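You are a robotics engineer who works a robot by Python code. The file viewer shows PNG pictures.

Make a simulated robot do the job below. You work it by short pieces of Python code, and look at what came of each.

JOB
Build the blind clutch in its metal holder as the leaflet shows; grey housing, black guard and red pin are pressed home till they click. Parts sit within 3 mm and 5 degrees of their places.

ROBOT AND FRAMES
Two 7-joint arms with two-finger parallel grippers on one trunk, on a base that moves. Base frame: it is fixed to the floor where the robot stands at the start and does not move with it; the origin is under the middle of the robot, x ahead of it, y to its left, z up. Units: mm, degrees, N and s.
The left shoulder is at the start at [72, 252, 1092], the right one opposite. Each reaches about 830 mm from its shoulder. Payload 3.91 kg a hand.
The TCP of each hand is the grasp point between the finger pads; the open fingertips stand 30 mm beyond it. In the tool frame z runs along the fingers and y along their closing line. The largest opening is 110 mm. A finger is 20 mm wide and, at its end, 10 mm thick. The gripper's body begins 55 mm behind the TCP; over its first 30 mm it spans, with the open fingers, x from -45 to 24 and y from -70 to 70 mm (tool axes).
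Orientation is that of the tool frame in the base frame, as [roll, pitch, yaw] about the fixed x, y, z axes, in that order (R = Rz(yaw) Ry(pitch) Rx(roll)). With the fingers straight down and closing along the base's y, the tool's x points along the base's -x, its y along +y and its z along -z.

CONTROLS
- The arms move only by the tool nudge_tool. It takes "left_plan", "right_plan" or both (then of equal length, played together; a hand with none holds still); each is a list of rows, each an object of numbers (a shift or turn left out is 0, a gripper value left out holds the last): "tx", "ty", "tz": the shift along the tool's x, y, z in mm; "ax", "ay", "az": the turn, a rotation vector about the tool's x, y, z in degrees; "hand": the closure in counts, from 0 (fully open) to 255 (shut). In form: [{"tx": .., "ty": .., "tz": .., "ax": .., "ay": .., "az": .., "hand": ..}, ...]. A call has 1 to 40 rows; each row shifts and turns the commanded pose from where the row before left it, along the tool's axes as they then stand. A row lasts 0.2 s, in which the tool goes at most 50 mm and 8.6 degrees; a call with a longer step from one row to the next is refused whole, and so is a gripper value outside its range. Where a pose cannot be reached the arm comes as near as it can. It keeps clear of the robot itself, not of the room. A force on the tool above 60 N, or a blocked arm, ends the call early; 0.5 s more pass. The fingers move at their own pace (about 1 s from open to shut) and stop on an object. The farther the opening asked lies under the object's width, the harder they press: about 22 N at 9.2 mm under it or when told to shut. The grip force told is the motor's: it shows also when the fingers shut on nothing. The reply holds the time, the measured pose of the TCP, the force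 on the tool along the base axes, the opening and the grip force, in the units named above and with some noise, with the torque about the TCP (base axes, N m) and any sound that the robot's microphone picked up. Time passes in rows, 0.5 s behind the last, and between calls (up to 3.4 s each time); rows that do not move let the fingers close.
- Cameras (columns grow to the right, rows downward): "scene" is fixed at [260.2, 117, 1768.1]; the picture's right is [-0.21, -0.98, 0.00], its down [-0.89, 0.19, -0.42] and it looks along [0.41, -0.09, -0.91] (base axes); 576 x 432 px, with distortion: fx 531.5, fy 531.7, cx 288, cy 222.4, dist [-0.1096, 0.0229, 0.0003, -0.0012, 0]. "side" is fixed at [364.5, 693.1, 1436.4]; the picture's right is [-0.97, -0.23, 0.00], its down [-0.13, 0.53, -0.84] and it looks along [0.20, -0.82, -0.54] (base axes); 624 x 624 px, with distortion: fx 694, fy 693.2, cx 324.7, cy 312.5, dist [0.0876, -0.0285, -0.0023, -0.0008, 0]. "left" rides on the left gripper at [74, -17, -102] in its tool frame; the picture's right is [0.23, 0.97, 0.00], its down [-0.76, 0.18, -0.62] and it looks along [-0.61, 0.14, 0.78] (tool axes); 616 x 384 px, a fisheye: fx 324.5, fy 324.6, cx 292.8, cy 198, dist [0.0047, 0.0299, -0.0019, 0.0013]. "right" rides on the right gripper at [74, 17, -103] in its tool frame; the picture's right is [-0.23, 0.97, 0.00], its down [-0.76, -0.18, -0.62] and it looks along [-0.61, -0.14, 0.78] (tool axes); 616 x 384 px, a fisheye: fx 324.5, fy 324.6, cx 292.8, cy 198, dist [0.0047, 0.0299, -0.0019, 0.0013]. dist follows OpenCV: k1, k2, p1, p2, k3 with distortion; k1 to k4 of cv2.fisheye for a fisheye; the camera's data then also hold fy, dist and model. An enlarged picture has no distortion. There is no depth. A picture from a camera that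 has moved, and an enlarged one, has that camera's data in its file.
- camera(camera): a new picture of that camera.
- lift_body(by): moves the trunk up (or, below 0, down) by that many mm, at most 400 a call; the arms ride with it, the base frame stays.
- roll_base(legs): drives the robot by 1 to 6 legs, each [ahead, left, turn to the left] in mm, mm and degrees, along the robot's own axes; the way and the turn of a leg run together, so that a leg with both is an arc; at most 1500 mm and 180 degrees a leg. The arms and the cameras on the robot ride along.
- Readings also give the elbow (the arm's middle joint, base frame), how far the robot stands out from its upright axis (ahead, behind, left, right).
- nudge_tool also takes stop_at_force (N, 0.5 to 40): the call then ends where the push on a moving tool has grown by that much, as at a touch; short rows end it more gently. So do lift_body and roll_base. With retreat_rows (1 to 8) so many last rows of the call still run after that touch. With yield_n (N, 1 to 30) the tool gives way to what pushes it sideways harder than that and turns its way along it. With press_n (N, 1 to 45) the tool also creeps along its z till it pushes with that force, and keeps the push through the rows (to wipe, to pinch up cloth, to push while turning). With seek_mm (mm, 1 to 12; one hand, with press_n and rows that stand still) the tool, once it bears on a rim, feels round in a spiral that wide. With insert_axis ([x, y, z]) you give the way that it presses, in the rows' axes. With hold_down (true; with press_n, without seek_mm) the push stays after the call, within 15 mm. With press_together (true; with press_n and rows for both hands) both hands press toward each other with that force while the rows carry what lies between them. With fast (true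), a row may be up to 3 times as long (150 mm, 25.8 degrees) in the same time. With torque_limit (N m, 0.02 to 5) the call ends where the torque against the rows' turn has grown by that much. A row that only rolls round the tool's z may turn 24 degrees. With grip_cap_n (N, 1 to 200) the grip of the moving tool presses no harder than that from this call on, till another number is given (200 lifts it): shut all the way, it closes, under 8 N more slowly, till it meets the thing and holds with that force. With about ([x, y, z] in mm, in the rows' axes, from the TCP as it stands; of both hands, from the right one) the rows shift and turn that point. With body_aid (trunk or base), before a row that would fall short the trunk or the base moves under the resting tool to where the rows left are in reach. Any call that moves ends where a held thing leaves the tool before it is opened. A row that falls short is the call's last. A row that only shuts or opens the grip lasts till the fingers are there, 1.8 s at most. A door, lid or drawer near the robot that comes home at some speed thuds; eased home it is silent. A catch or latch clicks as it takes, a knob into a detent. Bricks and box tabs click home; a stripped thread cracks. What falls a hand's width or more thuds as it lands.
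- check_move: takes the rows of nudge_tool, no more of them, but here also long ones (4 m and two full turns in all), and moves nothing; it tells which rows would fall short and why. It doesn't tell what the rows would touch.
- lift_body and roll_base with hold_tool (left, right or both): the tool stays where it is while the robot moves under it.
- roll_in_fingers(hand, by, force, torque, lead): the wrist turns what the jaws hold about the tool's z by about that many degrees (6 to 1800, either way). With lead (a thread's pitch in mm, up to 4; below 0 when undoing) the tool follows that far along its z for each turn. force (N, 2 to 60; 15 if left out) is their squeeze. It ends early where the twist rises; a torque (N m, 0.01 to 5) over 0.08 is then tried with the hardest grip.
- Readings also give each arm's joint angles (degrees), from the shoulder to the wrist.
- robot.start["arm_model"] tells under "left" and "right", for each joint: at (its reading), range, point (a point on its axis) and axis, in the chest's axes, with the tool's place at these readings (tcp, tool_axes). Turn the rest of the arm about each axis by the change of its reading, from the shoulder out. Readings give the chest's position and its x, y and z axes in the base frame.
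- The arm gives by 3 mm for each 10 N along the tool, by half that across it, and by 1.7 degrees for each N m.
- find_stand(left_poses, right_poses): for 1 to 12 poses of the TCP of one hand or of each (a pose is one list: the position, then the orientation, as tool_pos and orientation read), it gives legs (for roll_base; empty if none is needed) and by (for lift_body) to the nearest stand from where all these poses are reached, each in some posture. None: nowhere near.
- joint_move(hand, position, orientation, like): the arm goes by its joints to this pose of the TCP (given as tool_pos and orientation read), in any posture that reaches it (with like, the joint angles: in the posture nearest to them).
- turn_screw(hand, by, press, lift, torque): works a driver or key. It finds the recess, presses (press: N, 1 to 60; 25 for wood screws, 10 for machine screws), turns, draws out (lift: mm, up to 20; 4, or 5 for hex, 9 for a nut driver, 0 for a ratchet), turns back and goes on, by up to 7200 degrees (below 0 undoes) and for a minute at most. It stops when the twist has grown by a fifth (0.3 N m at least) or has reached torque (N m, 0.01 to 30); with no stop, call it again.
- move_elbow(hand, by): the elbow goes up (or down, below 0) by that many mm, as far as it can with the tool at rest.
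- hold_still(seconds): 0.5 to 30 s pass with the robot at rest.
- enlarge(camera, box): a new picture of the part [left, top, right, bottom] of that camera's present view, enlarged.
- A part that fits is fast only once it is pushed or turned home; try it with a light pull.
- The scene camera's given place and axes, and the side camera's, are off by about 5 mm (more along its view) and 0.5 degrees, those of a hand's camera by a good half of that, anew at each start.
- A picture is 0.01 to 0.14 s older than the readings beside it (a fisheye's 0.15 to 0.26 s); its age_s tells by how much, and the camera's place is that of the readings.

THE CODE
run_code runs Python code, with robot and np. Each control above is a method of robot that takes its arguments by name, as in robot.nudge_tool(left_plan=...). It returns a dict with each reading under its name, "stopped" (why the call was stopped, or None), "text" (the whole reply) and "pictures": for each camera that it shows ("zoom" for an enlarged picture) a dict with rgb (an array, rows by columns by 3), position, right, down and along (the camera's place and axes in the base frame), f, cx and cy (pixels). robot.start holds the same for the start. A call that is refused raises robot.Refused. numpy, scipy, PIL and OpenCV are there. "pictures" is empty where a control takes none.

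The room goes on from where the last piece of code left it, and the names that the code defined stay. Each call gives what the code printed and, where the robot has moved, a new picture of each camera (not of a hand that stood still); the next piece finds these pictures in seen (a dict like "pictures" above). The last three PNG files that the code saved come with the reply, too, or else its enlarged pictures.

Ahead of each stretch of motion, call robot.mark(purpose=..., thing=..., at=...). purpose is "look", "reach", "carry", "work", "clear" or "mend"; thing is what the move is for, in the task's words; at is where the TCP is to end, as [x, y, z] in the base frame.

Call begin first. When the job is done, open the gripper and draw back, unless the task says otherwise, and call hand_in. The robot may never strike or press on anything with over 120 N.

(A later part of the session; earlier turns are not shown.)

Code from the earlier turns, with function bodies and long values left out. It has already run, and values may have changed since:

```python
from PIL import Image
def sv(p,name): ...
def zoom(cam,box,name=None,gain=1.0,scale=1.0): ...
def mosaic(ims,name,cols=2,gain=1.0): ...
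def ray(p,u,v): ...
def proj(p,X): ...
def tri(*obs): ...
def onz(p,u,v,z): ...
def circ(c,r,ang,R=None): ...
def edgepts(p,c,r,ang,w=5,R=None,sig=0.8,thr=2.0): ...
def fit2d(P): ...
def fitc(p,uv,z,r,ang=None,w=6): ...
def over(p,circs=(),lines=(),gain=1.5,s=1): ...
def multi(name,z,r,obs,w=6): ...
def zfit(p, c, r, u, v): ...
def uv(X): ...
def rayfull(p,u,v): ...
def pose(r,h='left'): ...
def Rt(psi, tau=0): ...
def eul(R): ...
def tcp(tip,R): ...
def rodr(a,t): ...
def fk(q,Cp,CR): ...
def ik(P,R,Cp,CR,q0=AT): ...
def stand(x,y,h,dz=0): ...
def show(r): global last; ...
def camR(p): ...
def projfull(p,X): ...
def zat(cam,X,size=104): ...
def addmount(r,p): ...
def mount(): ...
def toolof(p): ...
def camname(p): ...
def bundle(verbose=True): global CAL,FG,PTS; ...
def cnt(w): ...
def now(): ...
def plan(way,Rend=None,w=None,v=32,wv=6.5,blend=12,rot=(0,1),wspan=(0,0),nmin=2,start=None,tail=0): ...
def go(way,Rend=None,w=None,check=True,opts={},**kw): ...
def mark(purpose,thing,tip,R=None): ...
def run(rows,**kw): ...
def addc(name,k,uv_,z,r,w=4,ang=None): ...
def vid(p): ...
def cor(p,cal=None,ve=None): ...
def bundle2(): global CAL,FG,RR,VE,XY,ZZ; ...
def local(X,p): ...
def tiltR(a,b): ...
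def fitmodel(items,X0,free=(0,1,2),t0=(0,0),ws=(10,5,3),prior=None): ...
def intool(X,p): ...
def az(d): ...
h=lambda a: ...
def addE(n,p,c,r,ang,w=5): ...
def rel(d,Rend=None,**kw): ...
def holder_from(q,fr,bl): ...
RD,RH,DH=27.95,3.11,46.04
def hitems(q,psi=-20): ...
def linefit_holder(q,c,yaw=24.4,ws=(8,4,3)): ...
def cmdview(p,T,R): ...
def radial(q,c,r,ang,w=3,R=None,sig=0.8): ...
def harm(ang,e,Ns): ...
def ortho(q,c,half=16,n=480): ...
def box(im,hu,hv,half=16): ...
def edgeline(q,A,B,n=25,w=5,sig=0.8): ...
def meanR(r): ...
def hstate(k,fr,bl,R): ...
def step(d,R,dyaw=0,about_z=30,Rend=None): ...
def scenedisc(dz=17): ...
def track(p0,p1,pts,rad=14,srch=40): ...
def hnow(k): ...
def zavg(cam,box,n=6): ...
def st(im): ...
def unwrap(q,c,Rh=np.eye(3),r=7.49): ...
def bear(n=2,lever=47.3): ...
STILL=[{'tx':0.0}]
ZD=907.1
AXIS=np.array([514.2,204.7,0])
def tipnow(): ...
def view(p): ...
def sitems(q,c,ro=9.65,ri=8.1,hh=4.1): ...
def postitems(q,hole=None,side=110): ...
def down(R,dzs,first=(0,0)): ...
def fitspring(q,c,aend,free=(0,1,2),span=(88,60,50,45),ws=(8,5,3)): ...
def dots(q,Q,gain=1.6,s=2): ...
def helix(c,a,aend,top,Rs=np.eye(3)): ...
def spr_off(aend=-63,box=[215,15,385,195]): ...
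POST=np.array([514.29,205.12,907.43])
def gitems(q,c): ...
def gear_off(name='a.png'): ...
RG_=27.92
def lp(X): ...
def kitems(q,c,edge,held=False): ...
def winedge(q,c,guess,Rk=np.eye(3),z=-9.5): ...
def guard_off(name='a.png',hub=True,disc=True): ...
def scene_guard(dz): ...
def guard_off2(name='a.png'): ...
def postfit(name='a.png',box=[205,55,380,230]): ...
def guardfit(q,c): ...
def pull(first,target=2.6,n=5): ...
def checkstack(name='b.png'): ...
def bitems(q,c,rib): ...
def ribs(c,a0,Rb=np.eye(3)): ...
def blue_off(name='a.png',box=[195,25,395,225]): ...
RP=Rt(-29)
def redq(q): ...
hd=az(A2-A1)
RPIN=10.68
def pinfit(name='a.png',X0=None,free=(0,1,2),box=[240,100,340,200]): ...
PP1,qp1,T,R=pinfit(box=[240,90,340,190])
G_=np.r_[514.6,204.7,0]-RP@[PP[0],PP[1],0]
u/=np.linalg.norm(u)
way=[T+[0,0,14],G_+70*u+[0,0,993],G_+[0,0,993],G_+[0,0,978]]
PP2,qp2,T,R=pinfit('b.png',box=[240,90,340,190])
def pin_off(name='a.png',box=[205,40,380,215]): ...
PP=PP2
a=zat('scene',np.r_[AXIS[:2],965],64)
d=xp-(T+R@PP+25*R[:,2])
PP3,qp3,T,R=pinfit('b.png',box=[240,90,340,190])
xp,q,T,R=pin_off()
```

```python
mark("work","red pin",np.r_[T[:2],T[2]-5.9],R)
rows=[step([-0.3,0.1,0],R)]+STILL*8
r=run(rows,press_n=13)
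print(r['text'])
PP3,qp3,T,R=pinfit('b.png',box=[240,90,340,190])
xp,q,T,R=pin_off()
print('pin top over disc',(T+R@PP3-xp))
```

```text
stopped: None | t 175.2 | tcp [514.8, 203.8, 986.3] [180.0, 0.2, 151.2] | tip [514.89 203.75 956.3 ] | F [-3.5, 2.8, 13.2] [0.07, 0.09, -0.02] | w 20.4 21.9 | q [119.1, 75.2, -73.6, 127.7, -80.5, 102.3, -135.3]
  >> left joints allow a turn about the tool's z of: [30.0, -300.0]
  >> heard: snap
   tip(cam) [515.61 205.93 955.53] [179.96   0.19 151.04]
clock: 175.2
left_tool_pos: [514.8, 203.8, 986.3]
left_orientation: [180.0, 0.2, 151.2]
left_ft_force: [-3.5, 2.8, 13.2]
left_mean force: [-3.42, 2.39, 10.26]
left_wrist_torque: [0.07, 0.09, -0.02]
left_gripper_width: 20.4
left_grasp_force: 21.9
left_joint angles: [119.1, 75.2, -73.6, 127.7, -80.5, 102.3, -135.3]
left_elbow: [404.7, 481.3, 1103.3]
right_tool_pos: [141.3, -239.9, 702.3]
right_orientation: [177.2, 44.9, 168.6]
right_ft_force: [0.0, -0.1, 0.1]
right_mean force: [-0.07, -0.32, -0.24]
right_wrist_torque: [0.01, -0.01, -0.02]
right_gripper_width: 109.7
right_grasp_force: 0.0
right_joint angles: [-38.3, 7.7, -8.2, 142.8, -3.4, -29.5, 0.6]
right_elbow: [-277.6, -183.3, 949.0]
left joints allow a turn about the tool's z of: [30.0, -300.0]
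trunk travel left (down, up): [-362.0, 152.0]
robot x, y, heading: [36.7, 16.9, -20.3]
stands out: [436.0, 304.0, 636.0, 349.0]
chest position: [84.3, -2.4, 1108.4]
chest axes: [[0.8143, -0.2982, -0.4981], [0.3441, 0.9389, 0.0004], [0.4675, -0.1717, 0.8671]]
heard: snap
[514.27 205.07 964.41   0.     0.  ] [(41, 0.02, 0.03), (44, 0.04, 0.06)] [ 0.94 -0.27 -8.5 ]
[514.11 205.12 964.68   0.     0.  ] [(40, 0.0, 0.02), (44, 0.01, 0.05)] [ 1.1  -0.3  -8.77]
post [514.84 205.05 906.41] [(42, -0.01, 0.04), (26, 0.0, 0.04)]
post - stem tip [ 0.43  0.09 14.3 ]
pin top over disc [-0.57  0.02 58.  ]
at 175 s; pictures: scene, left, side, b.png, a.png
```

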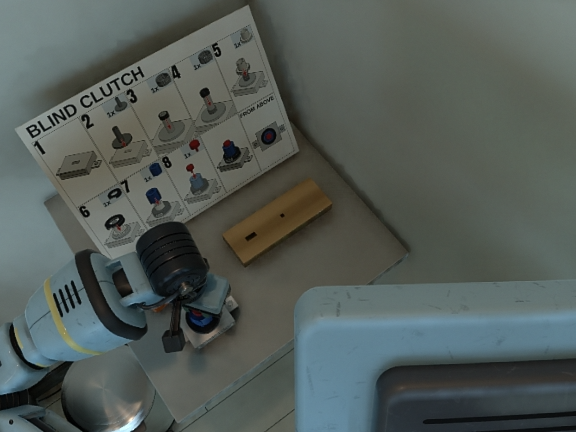

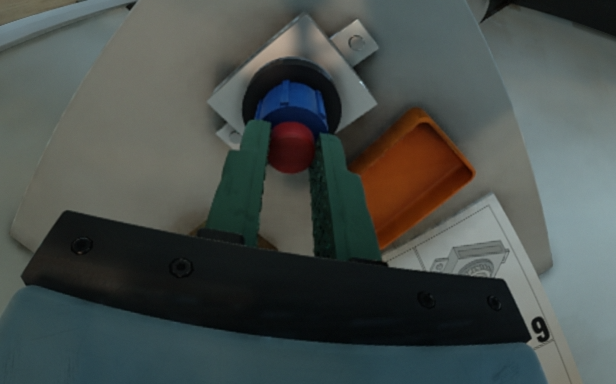

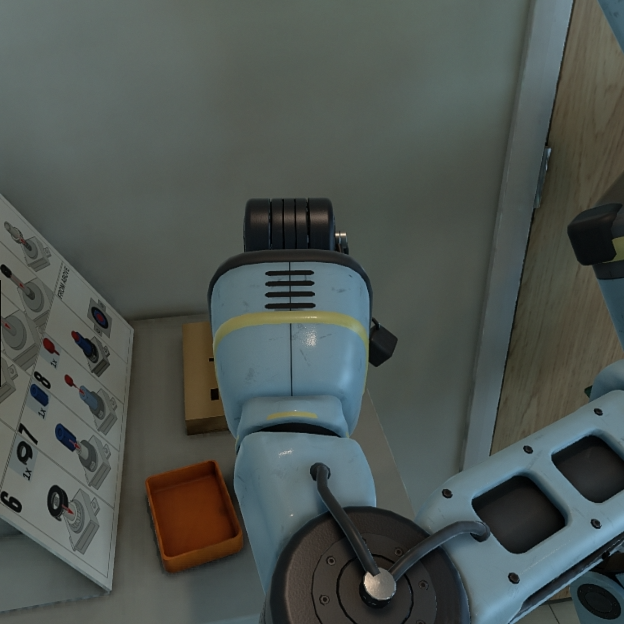

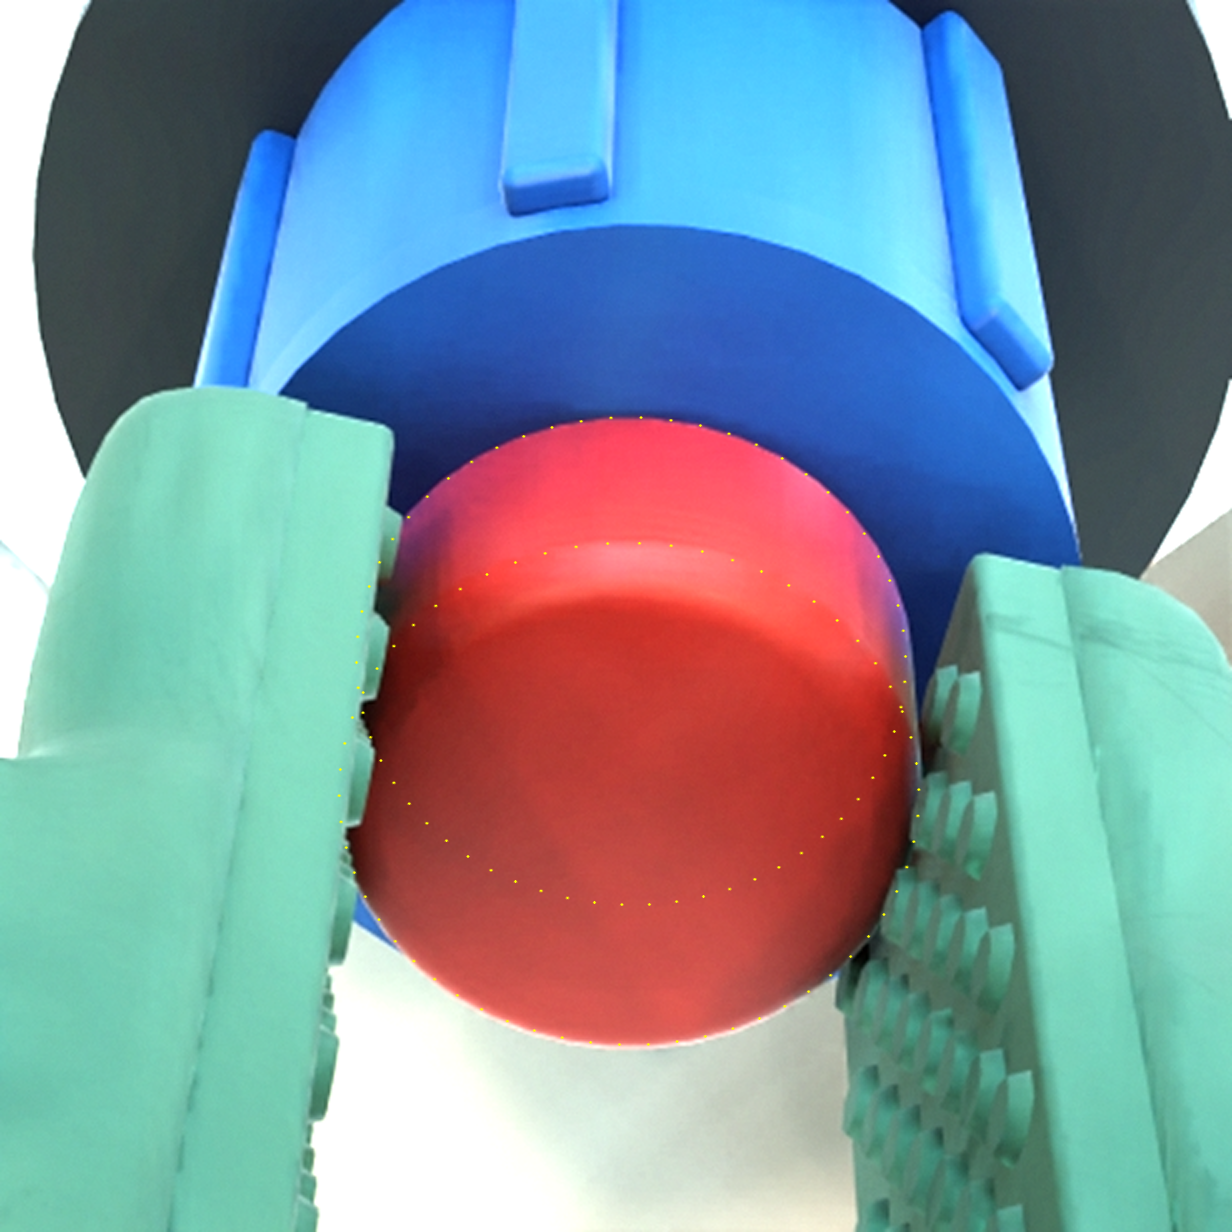

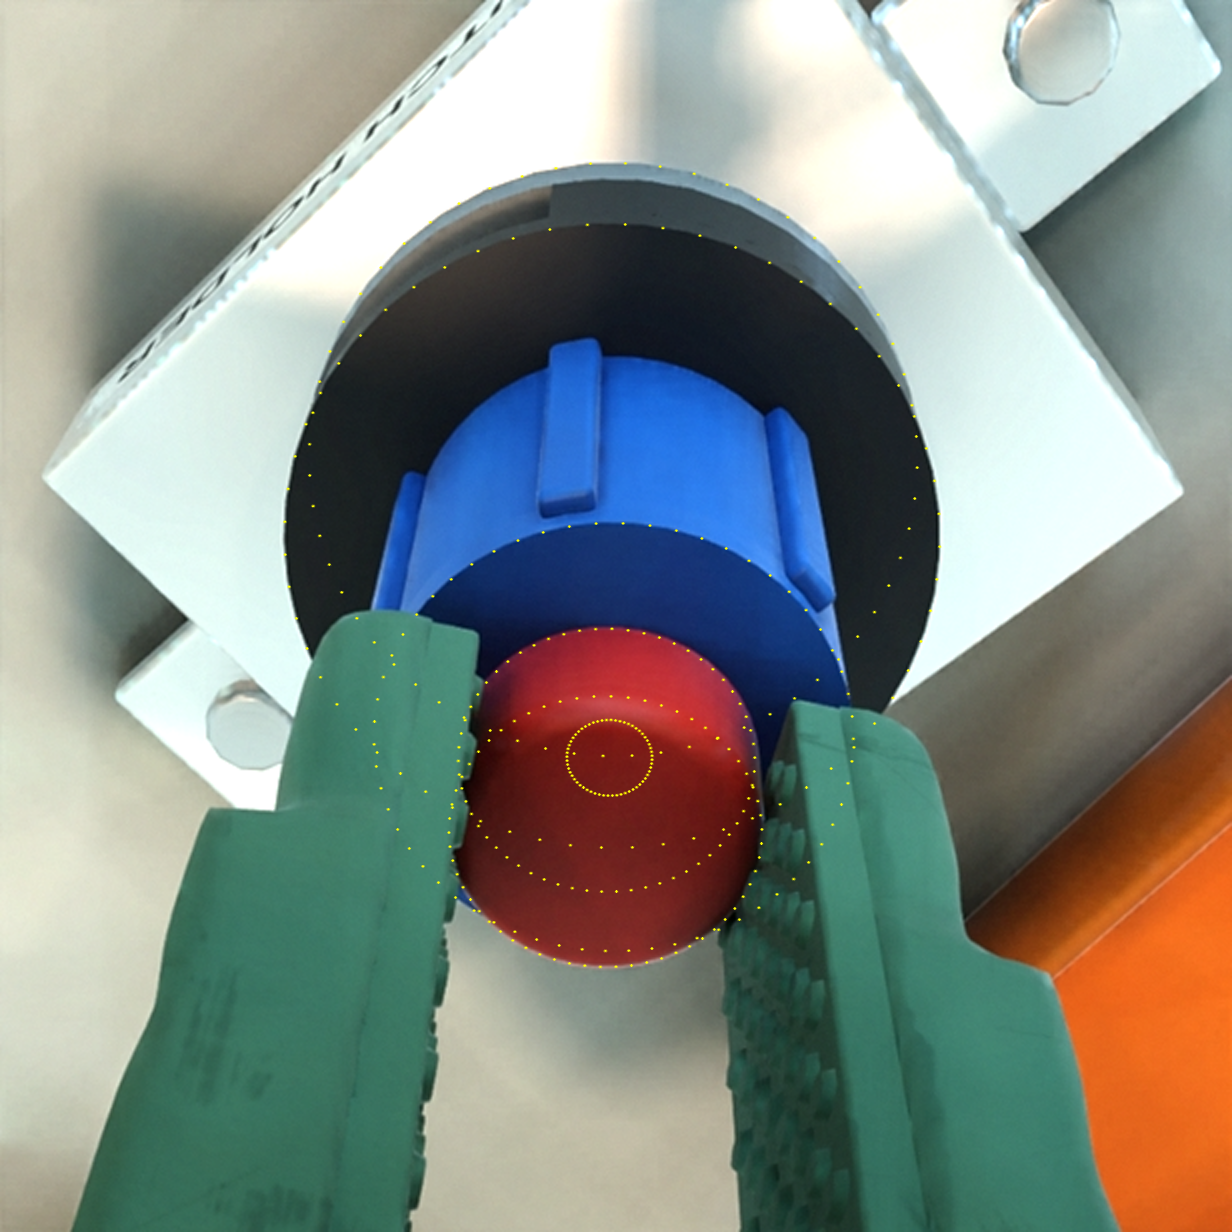

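```python
c=robot.camera(camera='left');print(c['text'][:900])
```

```text
taken
at 175 s; pictures: none, as the robot has not moved
```

```python
mark("work","red pin",T,R)
ok=pull(3.7);print('held',ok)
PP3,qp3,T,R=pinfit('b.png',box=[240,90,340,190])
xp,q,T,R=pin_off()
print('pin top over disc',(T+R@PP3-xp));print(last['text'][:330])
```

```text
stopped: None | t 176.5 | tcp [514.8, 203.9, 986.3] [-179.9, 0.3, 151.2] | tip [514.91 203.78 956.3 ] | F [-1.0, 0.4, 4.3] [0.02, -0.01, 0.0] | w 20.4 21.9 | q [119.1, 75.3, -73.4, 127.9, -80.5, 102.3, -135.1]
  >> left joints allow a turn about the tool's z of: [30.0, -300.0]
   tip(cam) [515.54 205.91 955.57] [-179.99    0.23  151.05]
stopped: None | t 177.8 | tcp [515.0, 203.8, 986.4] [-179.8, 0.1, 151.0] | tip [515.   203.68 956.4 ] | F [-2.8, 0.5, -0.6] [-0.01, 0.11, 0.01] | w 20.4 21.8 | q [119.1, 75.1, -73.4, 127.7, -80.3, 102.5, -135.2]
  >> left joints allow a turn about the tool's z of: [30.0, -300.0]
   tip(cam) [514.62 204.96 956.48] [-179.81   -0.03  151.07]
stopped: None | t 179.1 | tcp [514.9, 203.8, 986.4] [-179.8, 0.1, 151.0] | tip [514.9  203.68 956.4 ] | F [-0.3, 0.2, 0.1] [0.0, 0.01, -0.05] | w 20.4 22.3 | q [119.1, 75.2, -73.3, 127.9, -80.4, 102.4, -135.1]
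  >> left joints allow a turn about the tool's z of: [30.0, -300.0]
   tip(cam) [514.97 205.75 955.96] [-179.82    0.18  151.07]
stopped: None | t 180.4 | tcp [514.9, 203.9, 986.4] [-179.8, 0.1, 151.0] | tip [514.9  203.78 956.4 ] | F [-1.3, 0.5, 0.5] [-0.01, -0.01, 0.01] | w 20.4 21.9 | q [119.1, 75.2, -73.3, 127.9, -80.4, 102.4, -135.1]
  >> left joints allow a turn about the tool's z of: [30.0, -300.0]
   tip(cam) [514.97 205.76 955.96] [-179.83    0.18  151.07]
stopped: None | t 181.7 | tcp [514.9, 203.9, 986.4] [-179.8, 0.0, 151.0] | tip [514.85 203.81 956.4 ] | F [-0.5, -0.5, -2.6] [-0.01, -0.03, 0.04] | w 20.4 21.8 | q [119.0, 75.2, -73.3, 127.9, -80.3, 102.4, -135.1]
  >> left joints allow a turn about the tool's z of: [30.0, -300.0]
   tip(cam) [515.01 205.73 956.03] [-179.81    0.16  151.06]
held True
[513.97 205.   964.71   0.     0.  ] [(41, 0.03, 0.03), (44, 0.02, 0.04)] [ 0.94 -0.29 -8.5 ]
[513.88 205.03 964.87   0.     0.  ] [(41, 0.0, 0.03), (44, -0.0, 0.04)] [ 1.03 -0.31 -8.66]
post [514.44 204.86 906.62] [(42, -0.01, 0.04), (26, 0.02, 0.04)]
post - stem tip [ 0.4   0.02 14.21]
pin top over disc [-0.47  0.14 58.09]
clock: 181.7
left_tool_pos: [514.9, 203.9, 986.4]
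left_orientation: [-179.8, 0.0, 151.0]
left_ft_force: [-0.5, -0.5, -2.6]
left_mean force: [-0.48, 0.0, -2.68]
left_wrist_torque: [-0.01, -0.03, 0.04]
left_gripper_width: 20.4
left_grasp_force: 21.8
left_joint angles: [119.0, 75.2, -73.3, 127.9, -80.3, 102.4, -135.1]
left_elbow: [
at 182 s; pictures: scene, side, b.png, a.png
```

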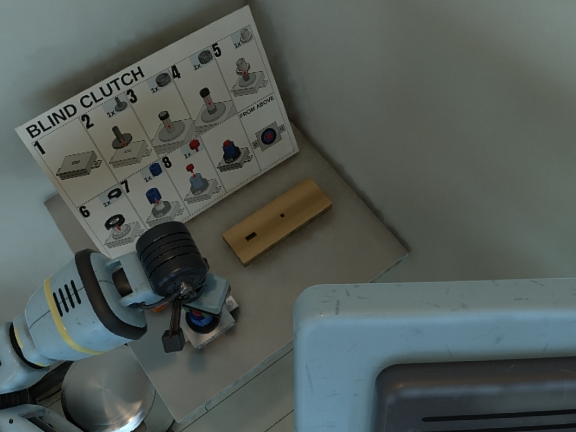

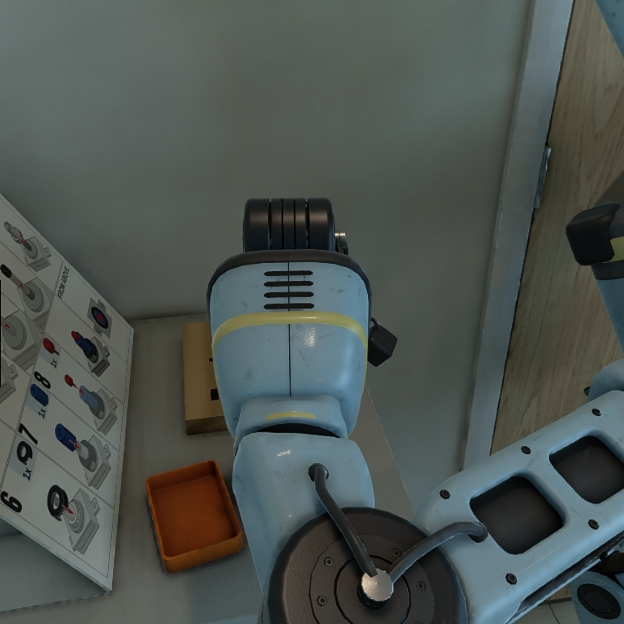

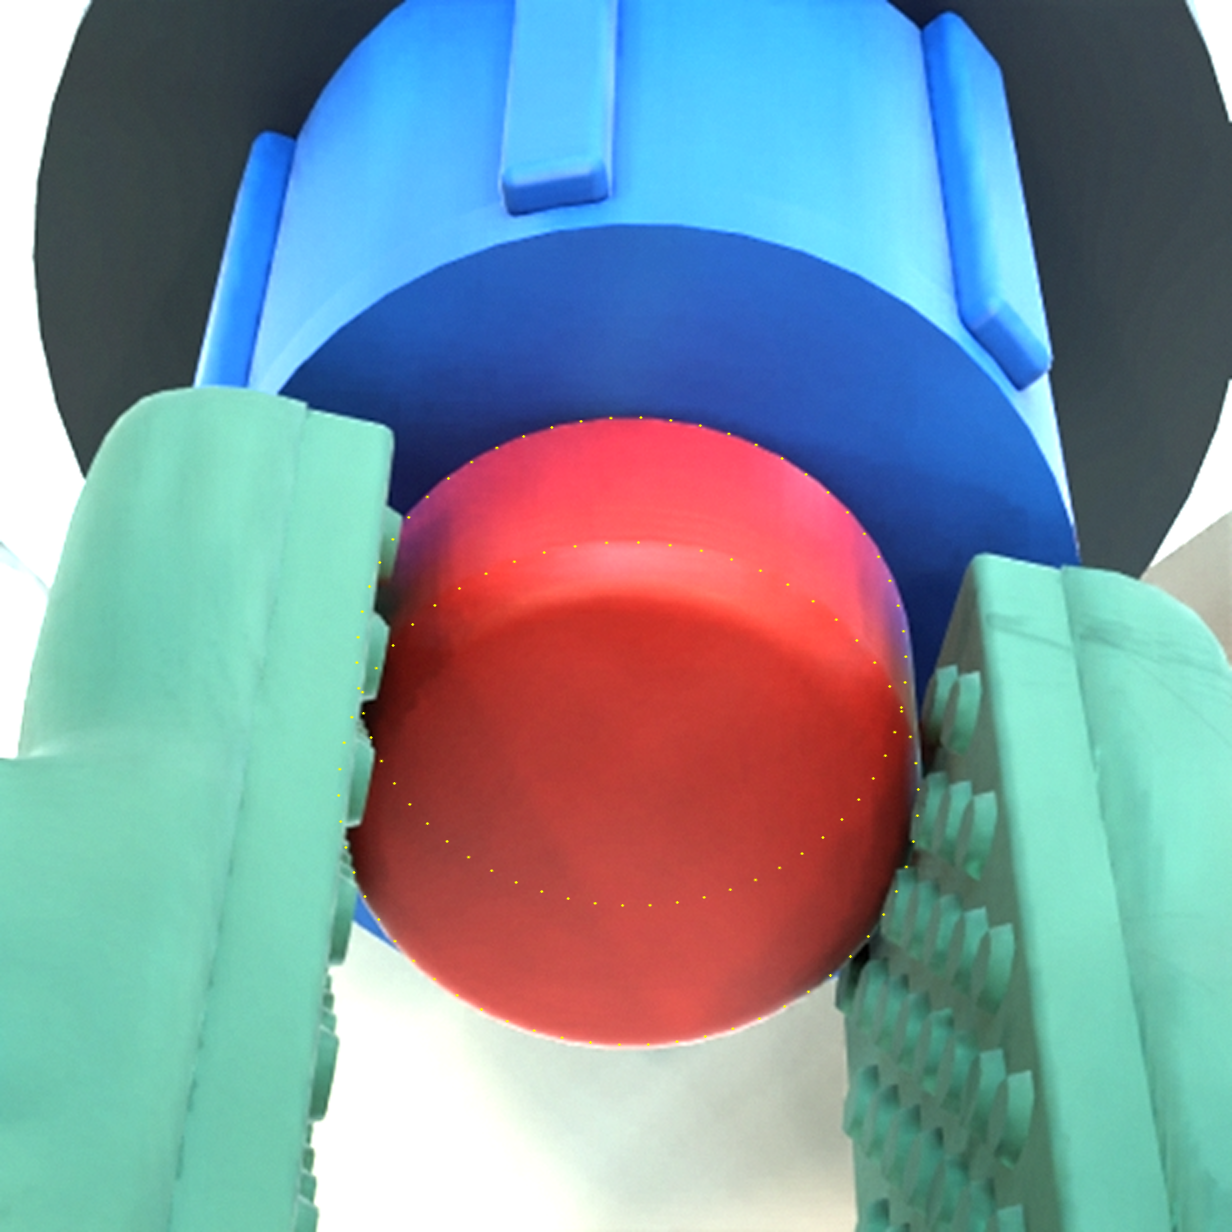

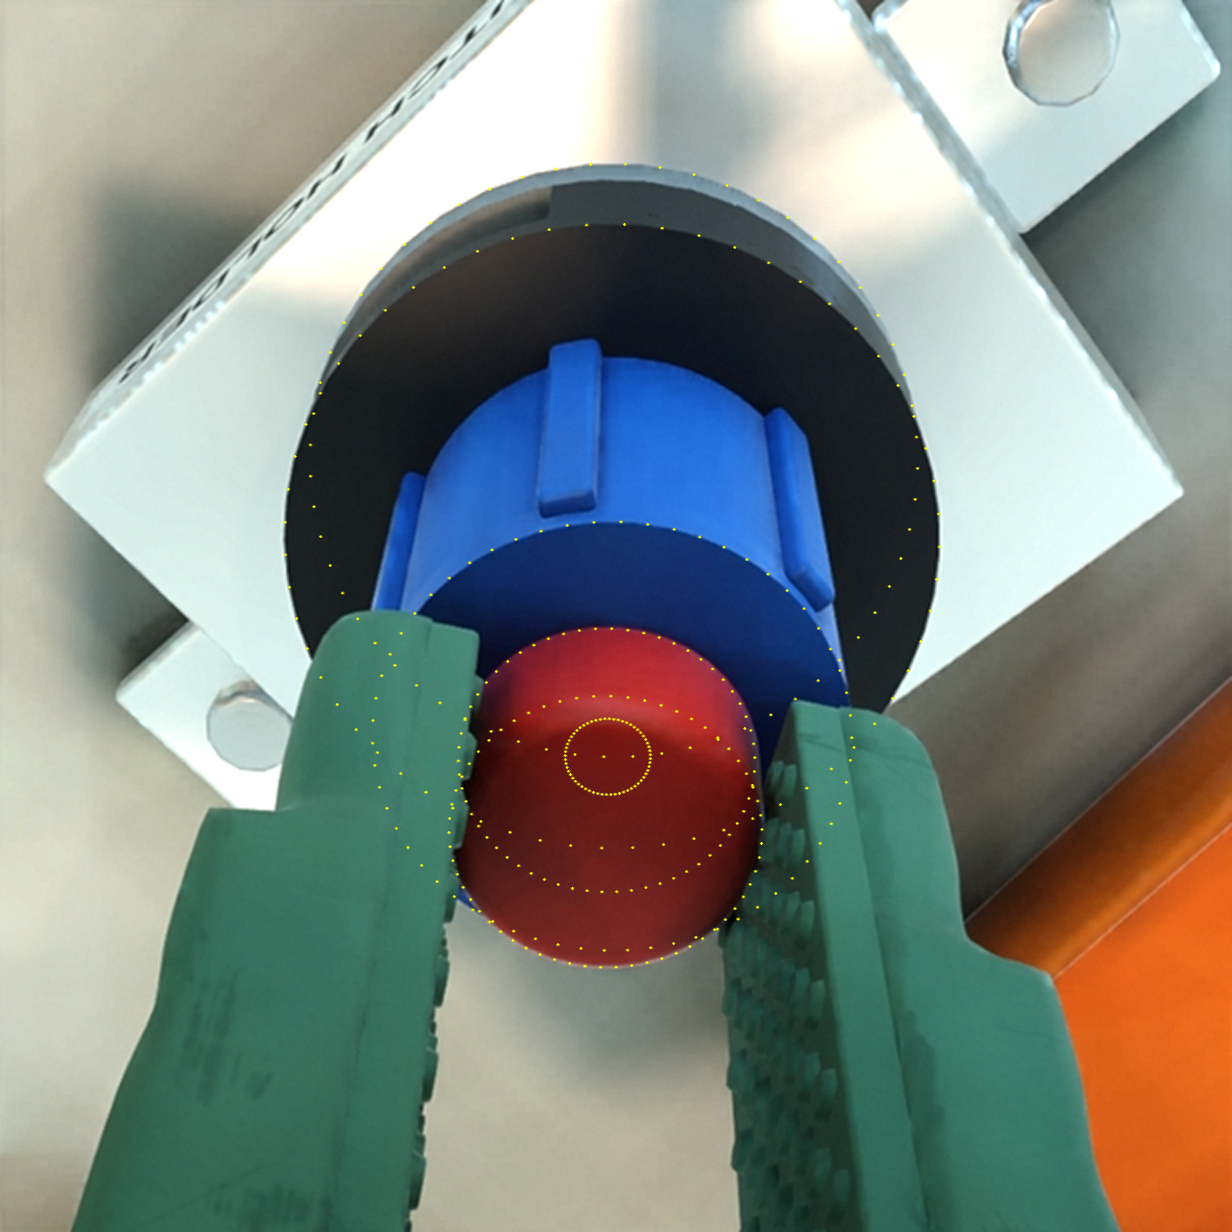

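```python
T,R=tipnow();E_=T+[24,10,115]
mark("clear","red pin",E_,R)
r=run([{'hand':cnt(42)}])
if r['stopped'] is None and 'pop' not in r['text']:
    r=go([T+[0,0,40],E_],R,w=110,start=(T,R),v=26,blend=13,tail=2,wspan=(0.0,1))
    a=zavg('scene',[172,288,236,336],3);Image.fromarray(over(cor(a),[],gain=2,s=2)).save('a.png')
    ql,T,R=view(zavg('left',[230,10,350,130],3));Image.fromarray(over(ql,[],gain=2,s=2)).save('b.png')
```

```text
stopped: None | t 182.3 | tcp [514.0, 203.2, 986.5] [179.7, 0.2, 151.1] | tip [514.17 203.29 956.5 ] | F [0.4, 0.8, -0.1] [-0.02, -0.04, -0.02] | w 41.5 0.1 | q [119.2, 74.9, -73.2, 127.9, -80.4, 103.0, -134.8]
  >> left joints allow a turn about the tool's z of: [30.0, -300.0]
   tip(cam) [515.28 205.78 958.55] [179.54  -0.05 150.98]
check: 9 rows; every row is in reach
stopped: None | t 184.3 | tcp [540.1, 213.8, 1103.0] [-180.0, 0.2, 151.0] | tip [ 540.19  213.75 1073.  ] | F [-0.1, 0.3, 0.1] [-0.01, 0.02, 0.0] | w 110.0 0.0 | q [139.5, 68.9, -77.0, 113.6, -69.6, 115.1, -138.7]
  >> left joints allow a turn about the tool's z of: [30.0, -310.0]
   tip(cam) [ 539.26  214.81 1073.  ] [179.96   0.09 150.93]
at 184 s; pictures: scene, left, side, a.png, b.png
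```

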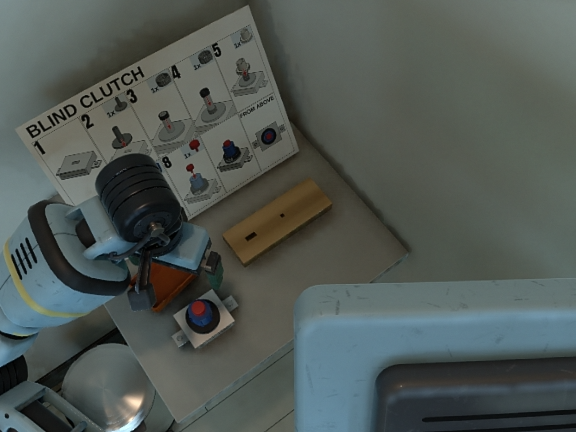

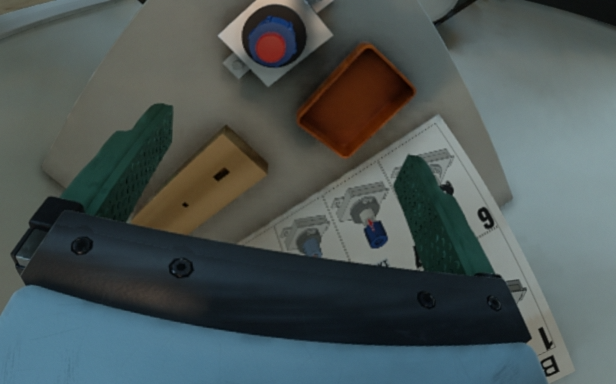

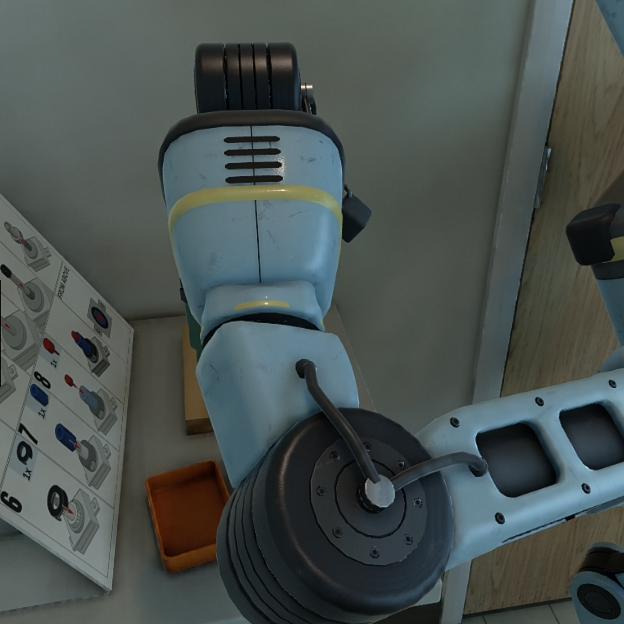

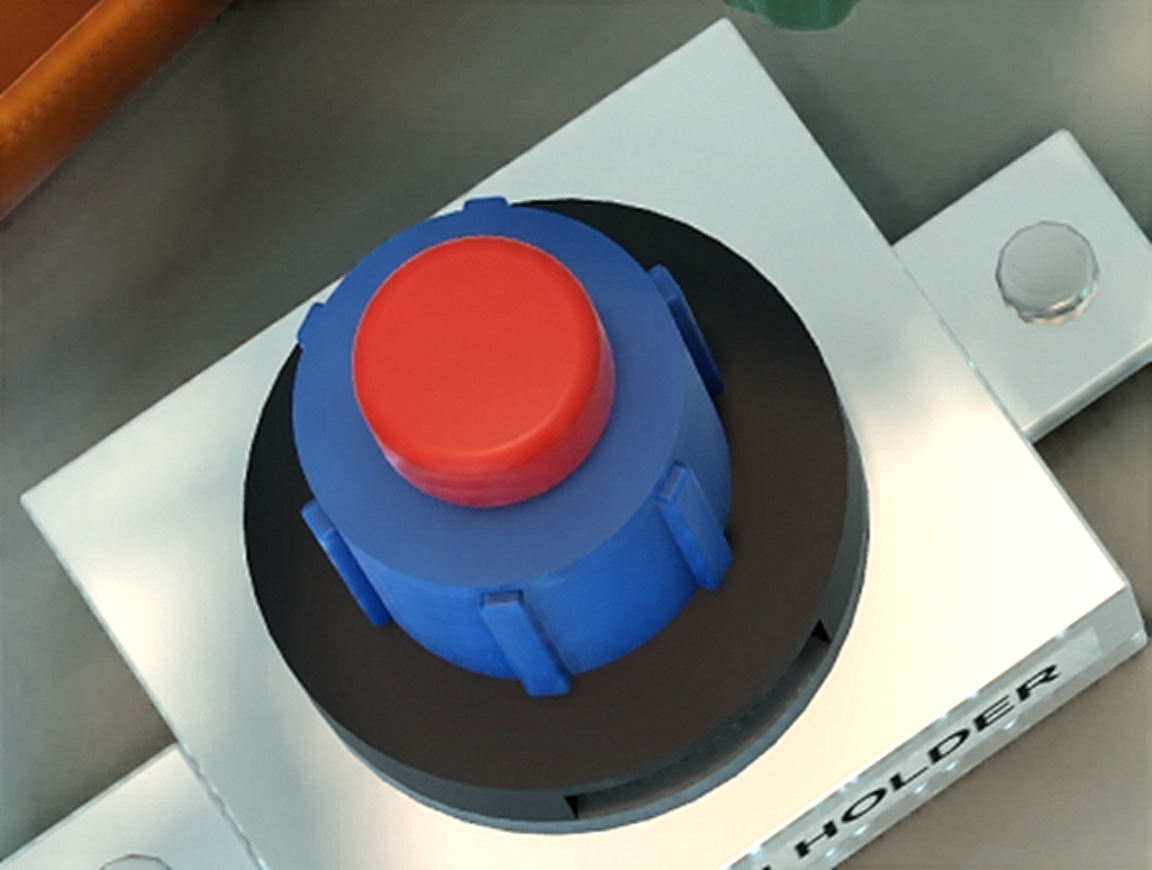

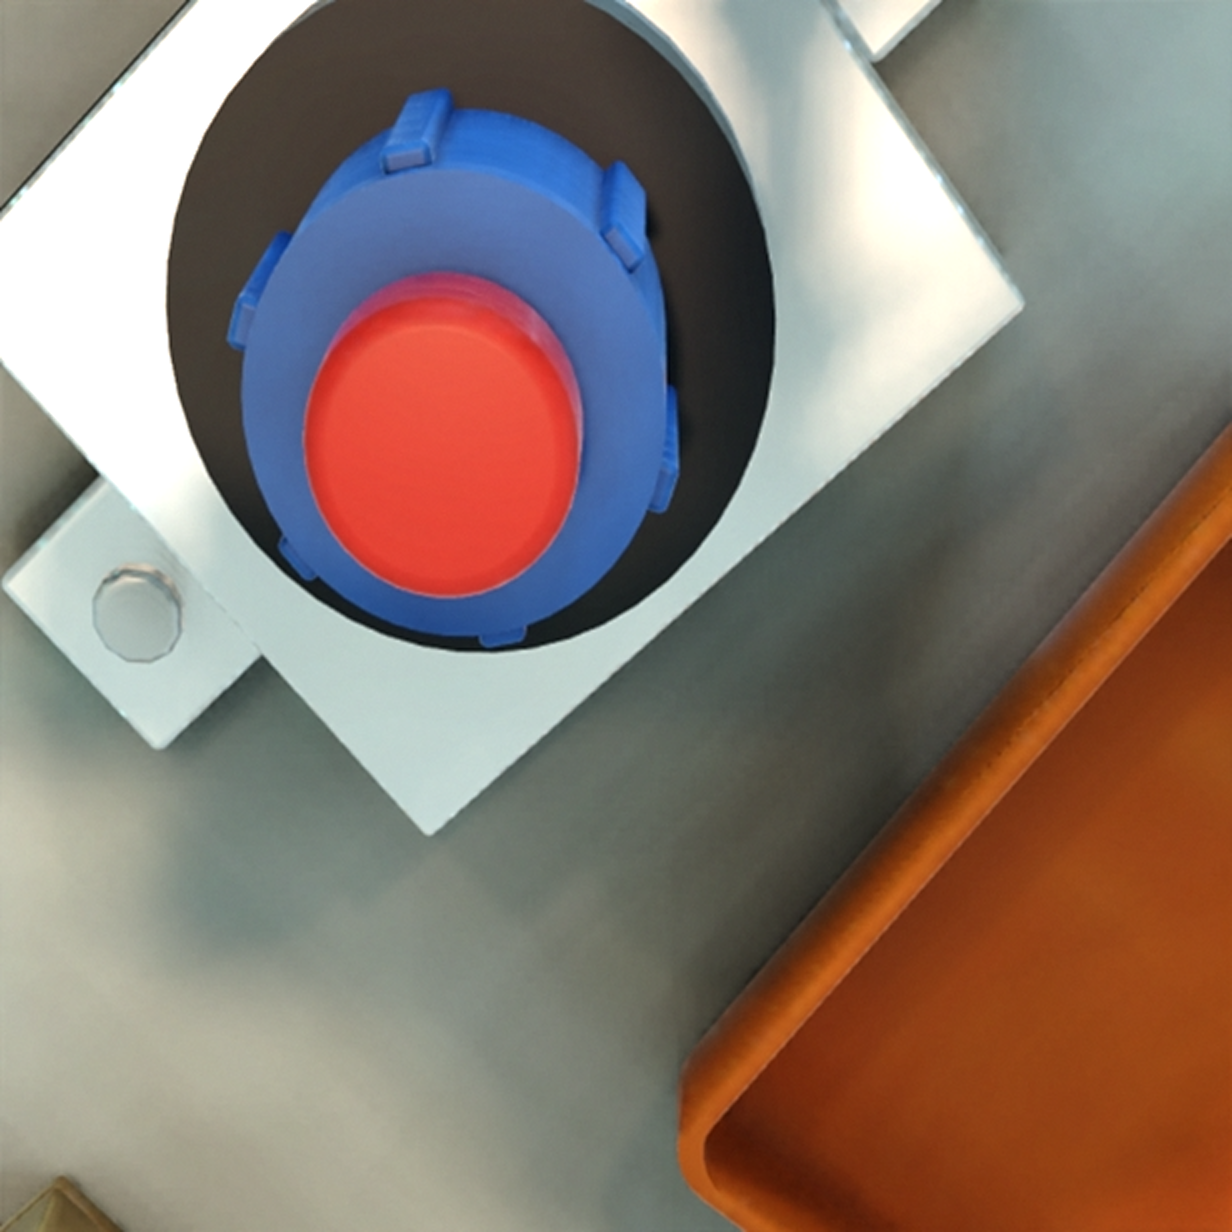

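```python
qc=cor(a);a0=az(POST-qc['position'])
xh,res=fitmodel([(qc,-5,RD,np.arange(170,270,4.))],POST,free=(0,1),ws=(8,4,2));print('housing xy',xh[:3]-POST,res)
B0=xh[:3]
xk,res=fitmodel([(qc,0,RG_,np.r_[np.arange(-45,10,3.),np.arange(85,130,3.)])],B0+[0,0,12.66],free=(0,1),ws=(8,4,2));print('guard xy',xk[:3]-B0,res)
xb,res=fitmodel([(qc,0,17.47,np.arange(-40,110,3.))],B0+[0,0,45.63],free=(0,1),ws=(8,4,2));print('drum xy',xb[:3]-B0,res)
def rq(q):
    q2=dict(q);im=q['rgb'].astype(np.float32);g=np.clip(im[...,0]-im[...,2]+100,0,255);q2['rgb']=np.stack([g,g,g],-1);return q2
it=[(rq(qc),0,RPIN,a0+np.arange(-80,81,4.)),(rq(qc),-10,RPIN,a0+180+np.arange(-80,81,4.))]
xr,res=fitmodel(it,B0+[0,0,57.3],free=(0,1),ws=(8,4,2));print('pin xy at z 57.3',xr[:3]-B0,res)
xr2,res=fitmodel(it,B0+[0,0,57.3],free=(2,),ws=(8,4,2));print('pin z if on axis',xr2[:3]-B0,res)
w1=onz(qc,*h((565,795)),B0[2]+9.6);w2=onz(qc,*h((823,620)),B0[2]+9.6);print('window heading',az((w1+w2)/2-B0)%360,'label side',hd+90)
Image.fromarray(over(qc,[(B0-[0,0,5],RD),(B0+[0,0,12.66],RG_),(xb[:3],17.47),(B0+[0,0,57.3],RPIN),(B0+[0,0,47.3],RPIN)],ribs(xb[:3],hd)+ribs(xb[:3],hd+180),gain=2,s=2)).save('a.png')
zoom('left',[280,25,430,170],'b.png',2.2,1.3)
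```

```text
housing xy [-0.05  0.03  0.  ] [(25, -0.01, 0.02)]
guard xy [-0.07 -0.02 12.66] [(30, -0.01, 0.05)]
drum xy [-0.19  0.38 45.63] [(39, -0.0, 0.05)]
pin xy at z 57.3 [ 0.17 -0.29 57.3 ] [(39, 0.02, 0.03), (9, 0.15, 0.15)]
pin z if on axis [ 0.    0.   56.32] [(16, 0.16, 0.16), (30, 0.04, 0.06)]
window heading 204.65573705921818 label side 204.3015763255221
at 184 s; pictures: a.png, b.png
```

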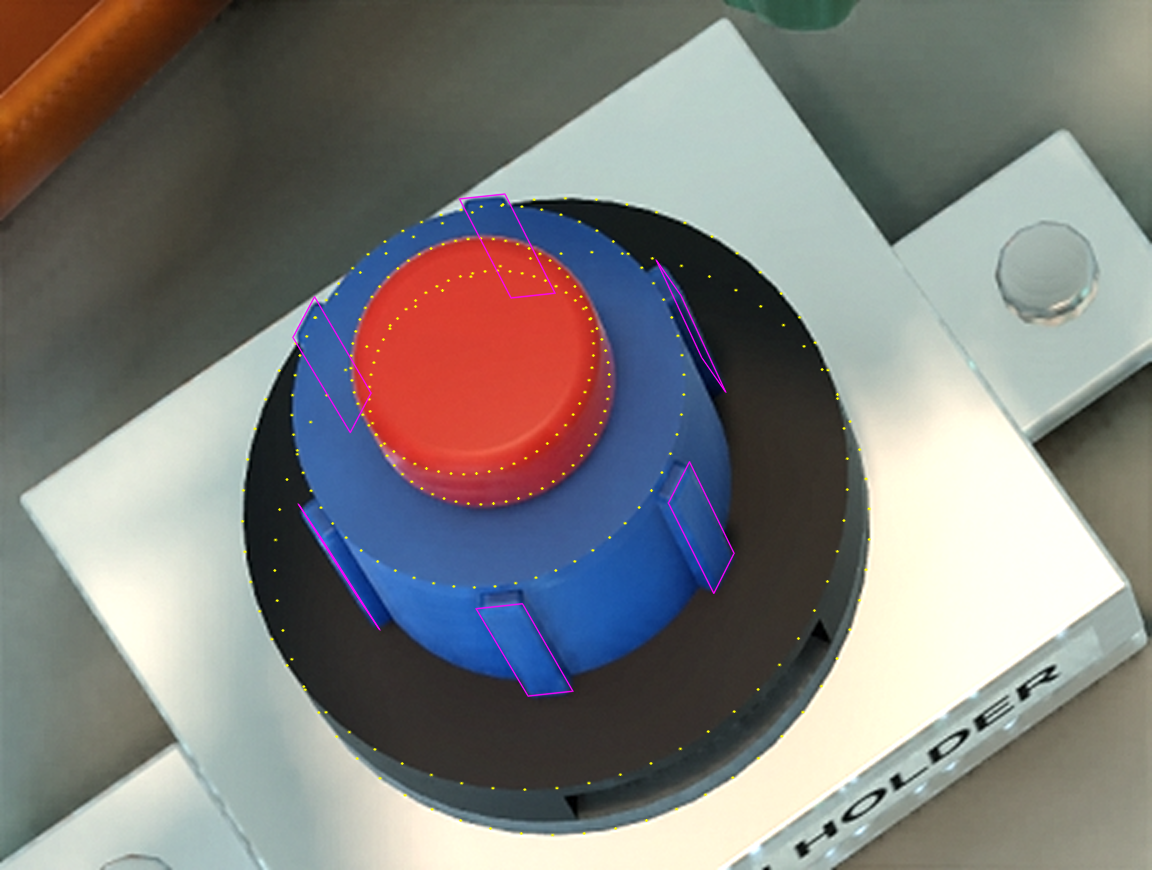

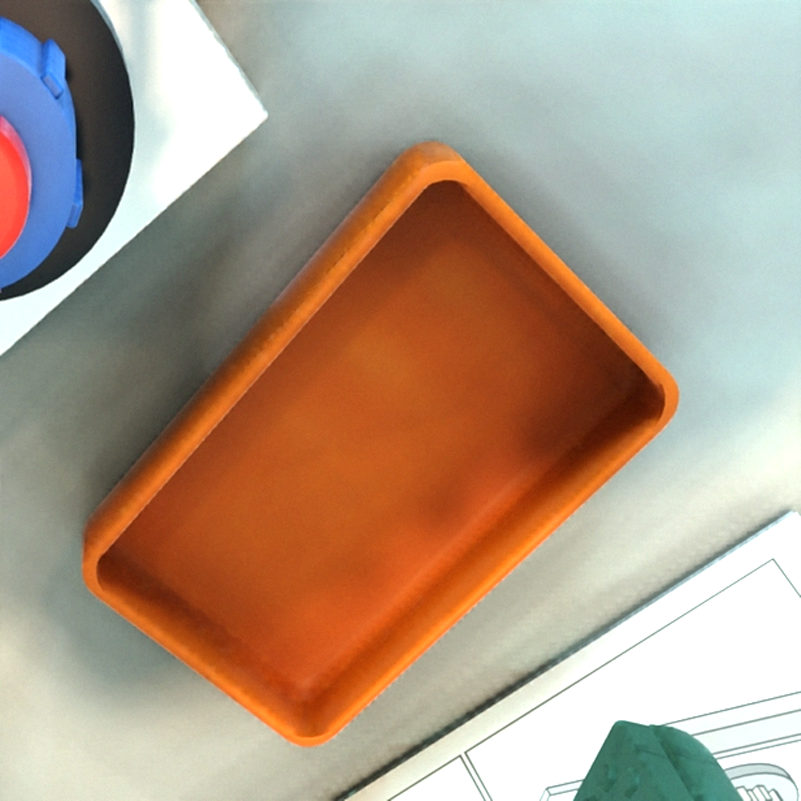

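Request:
hand_in()

```text
Handed in.
```

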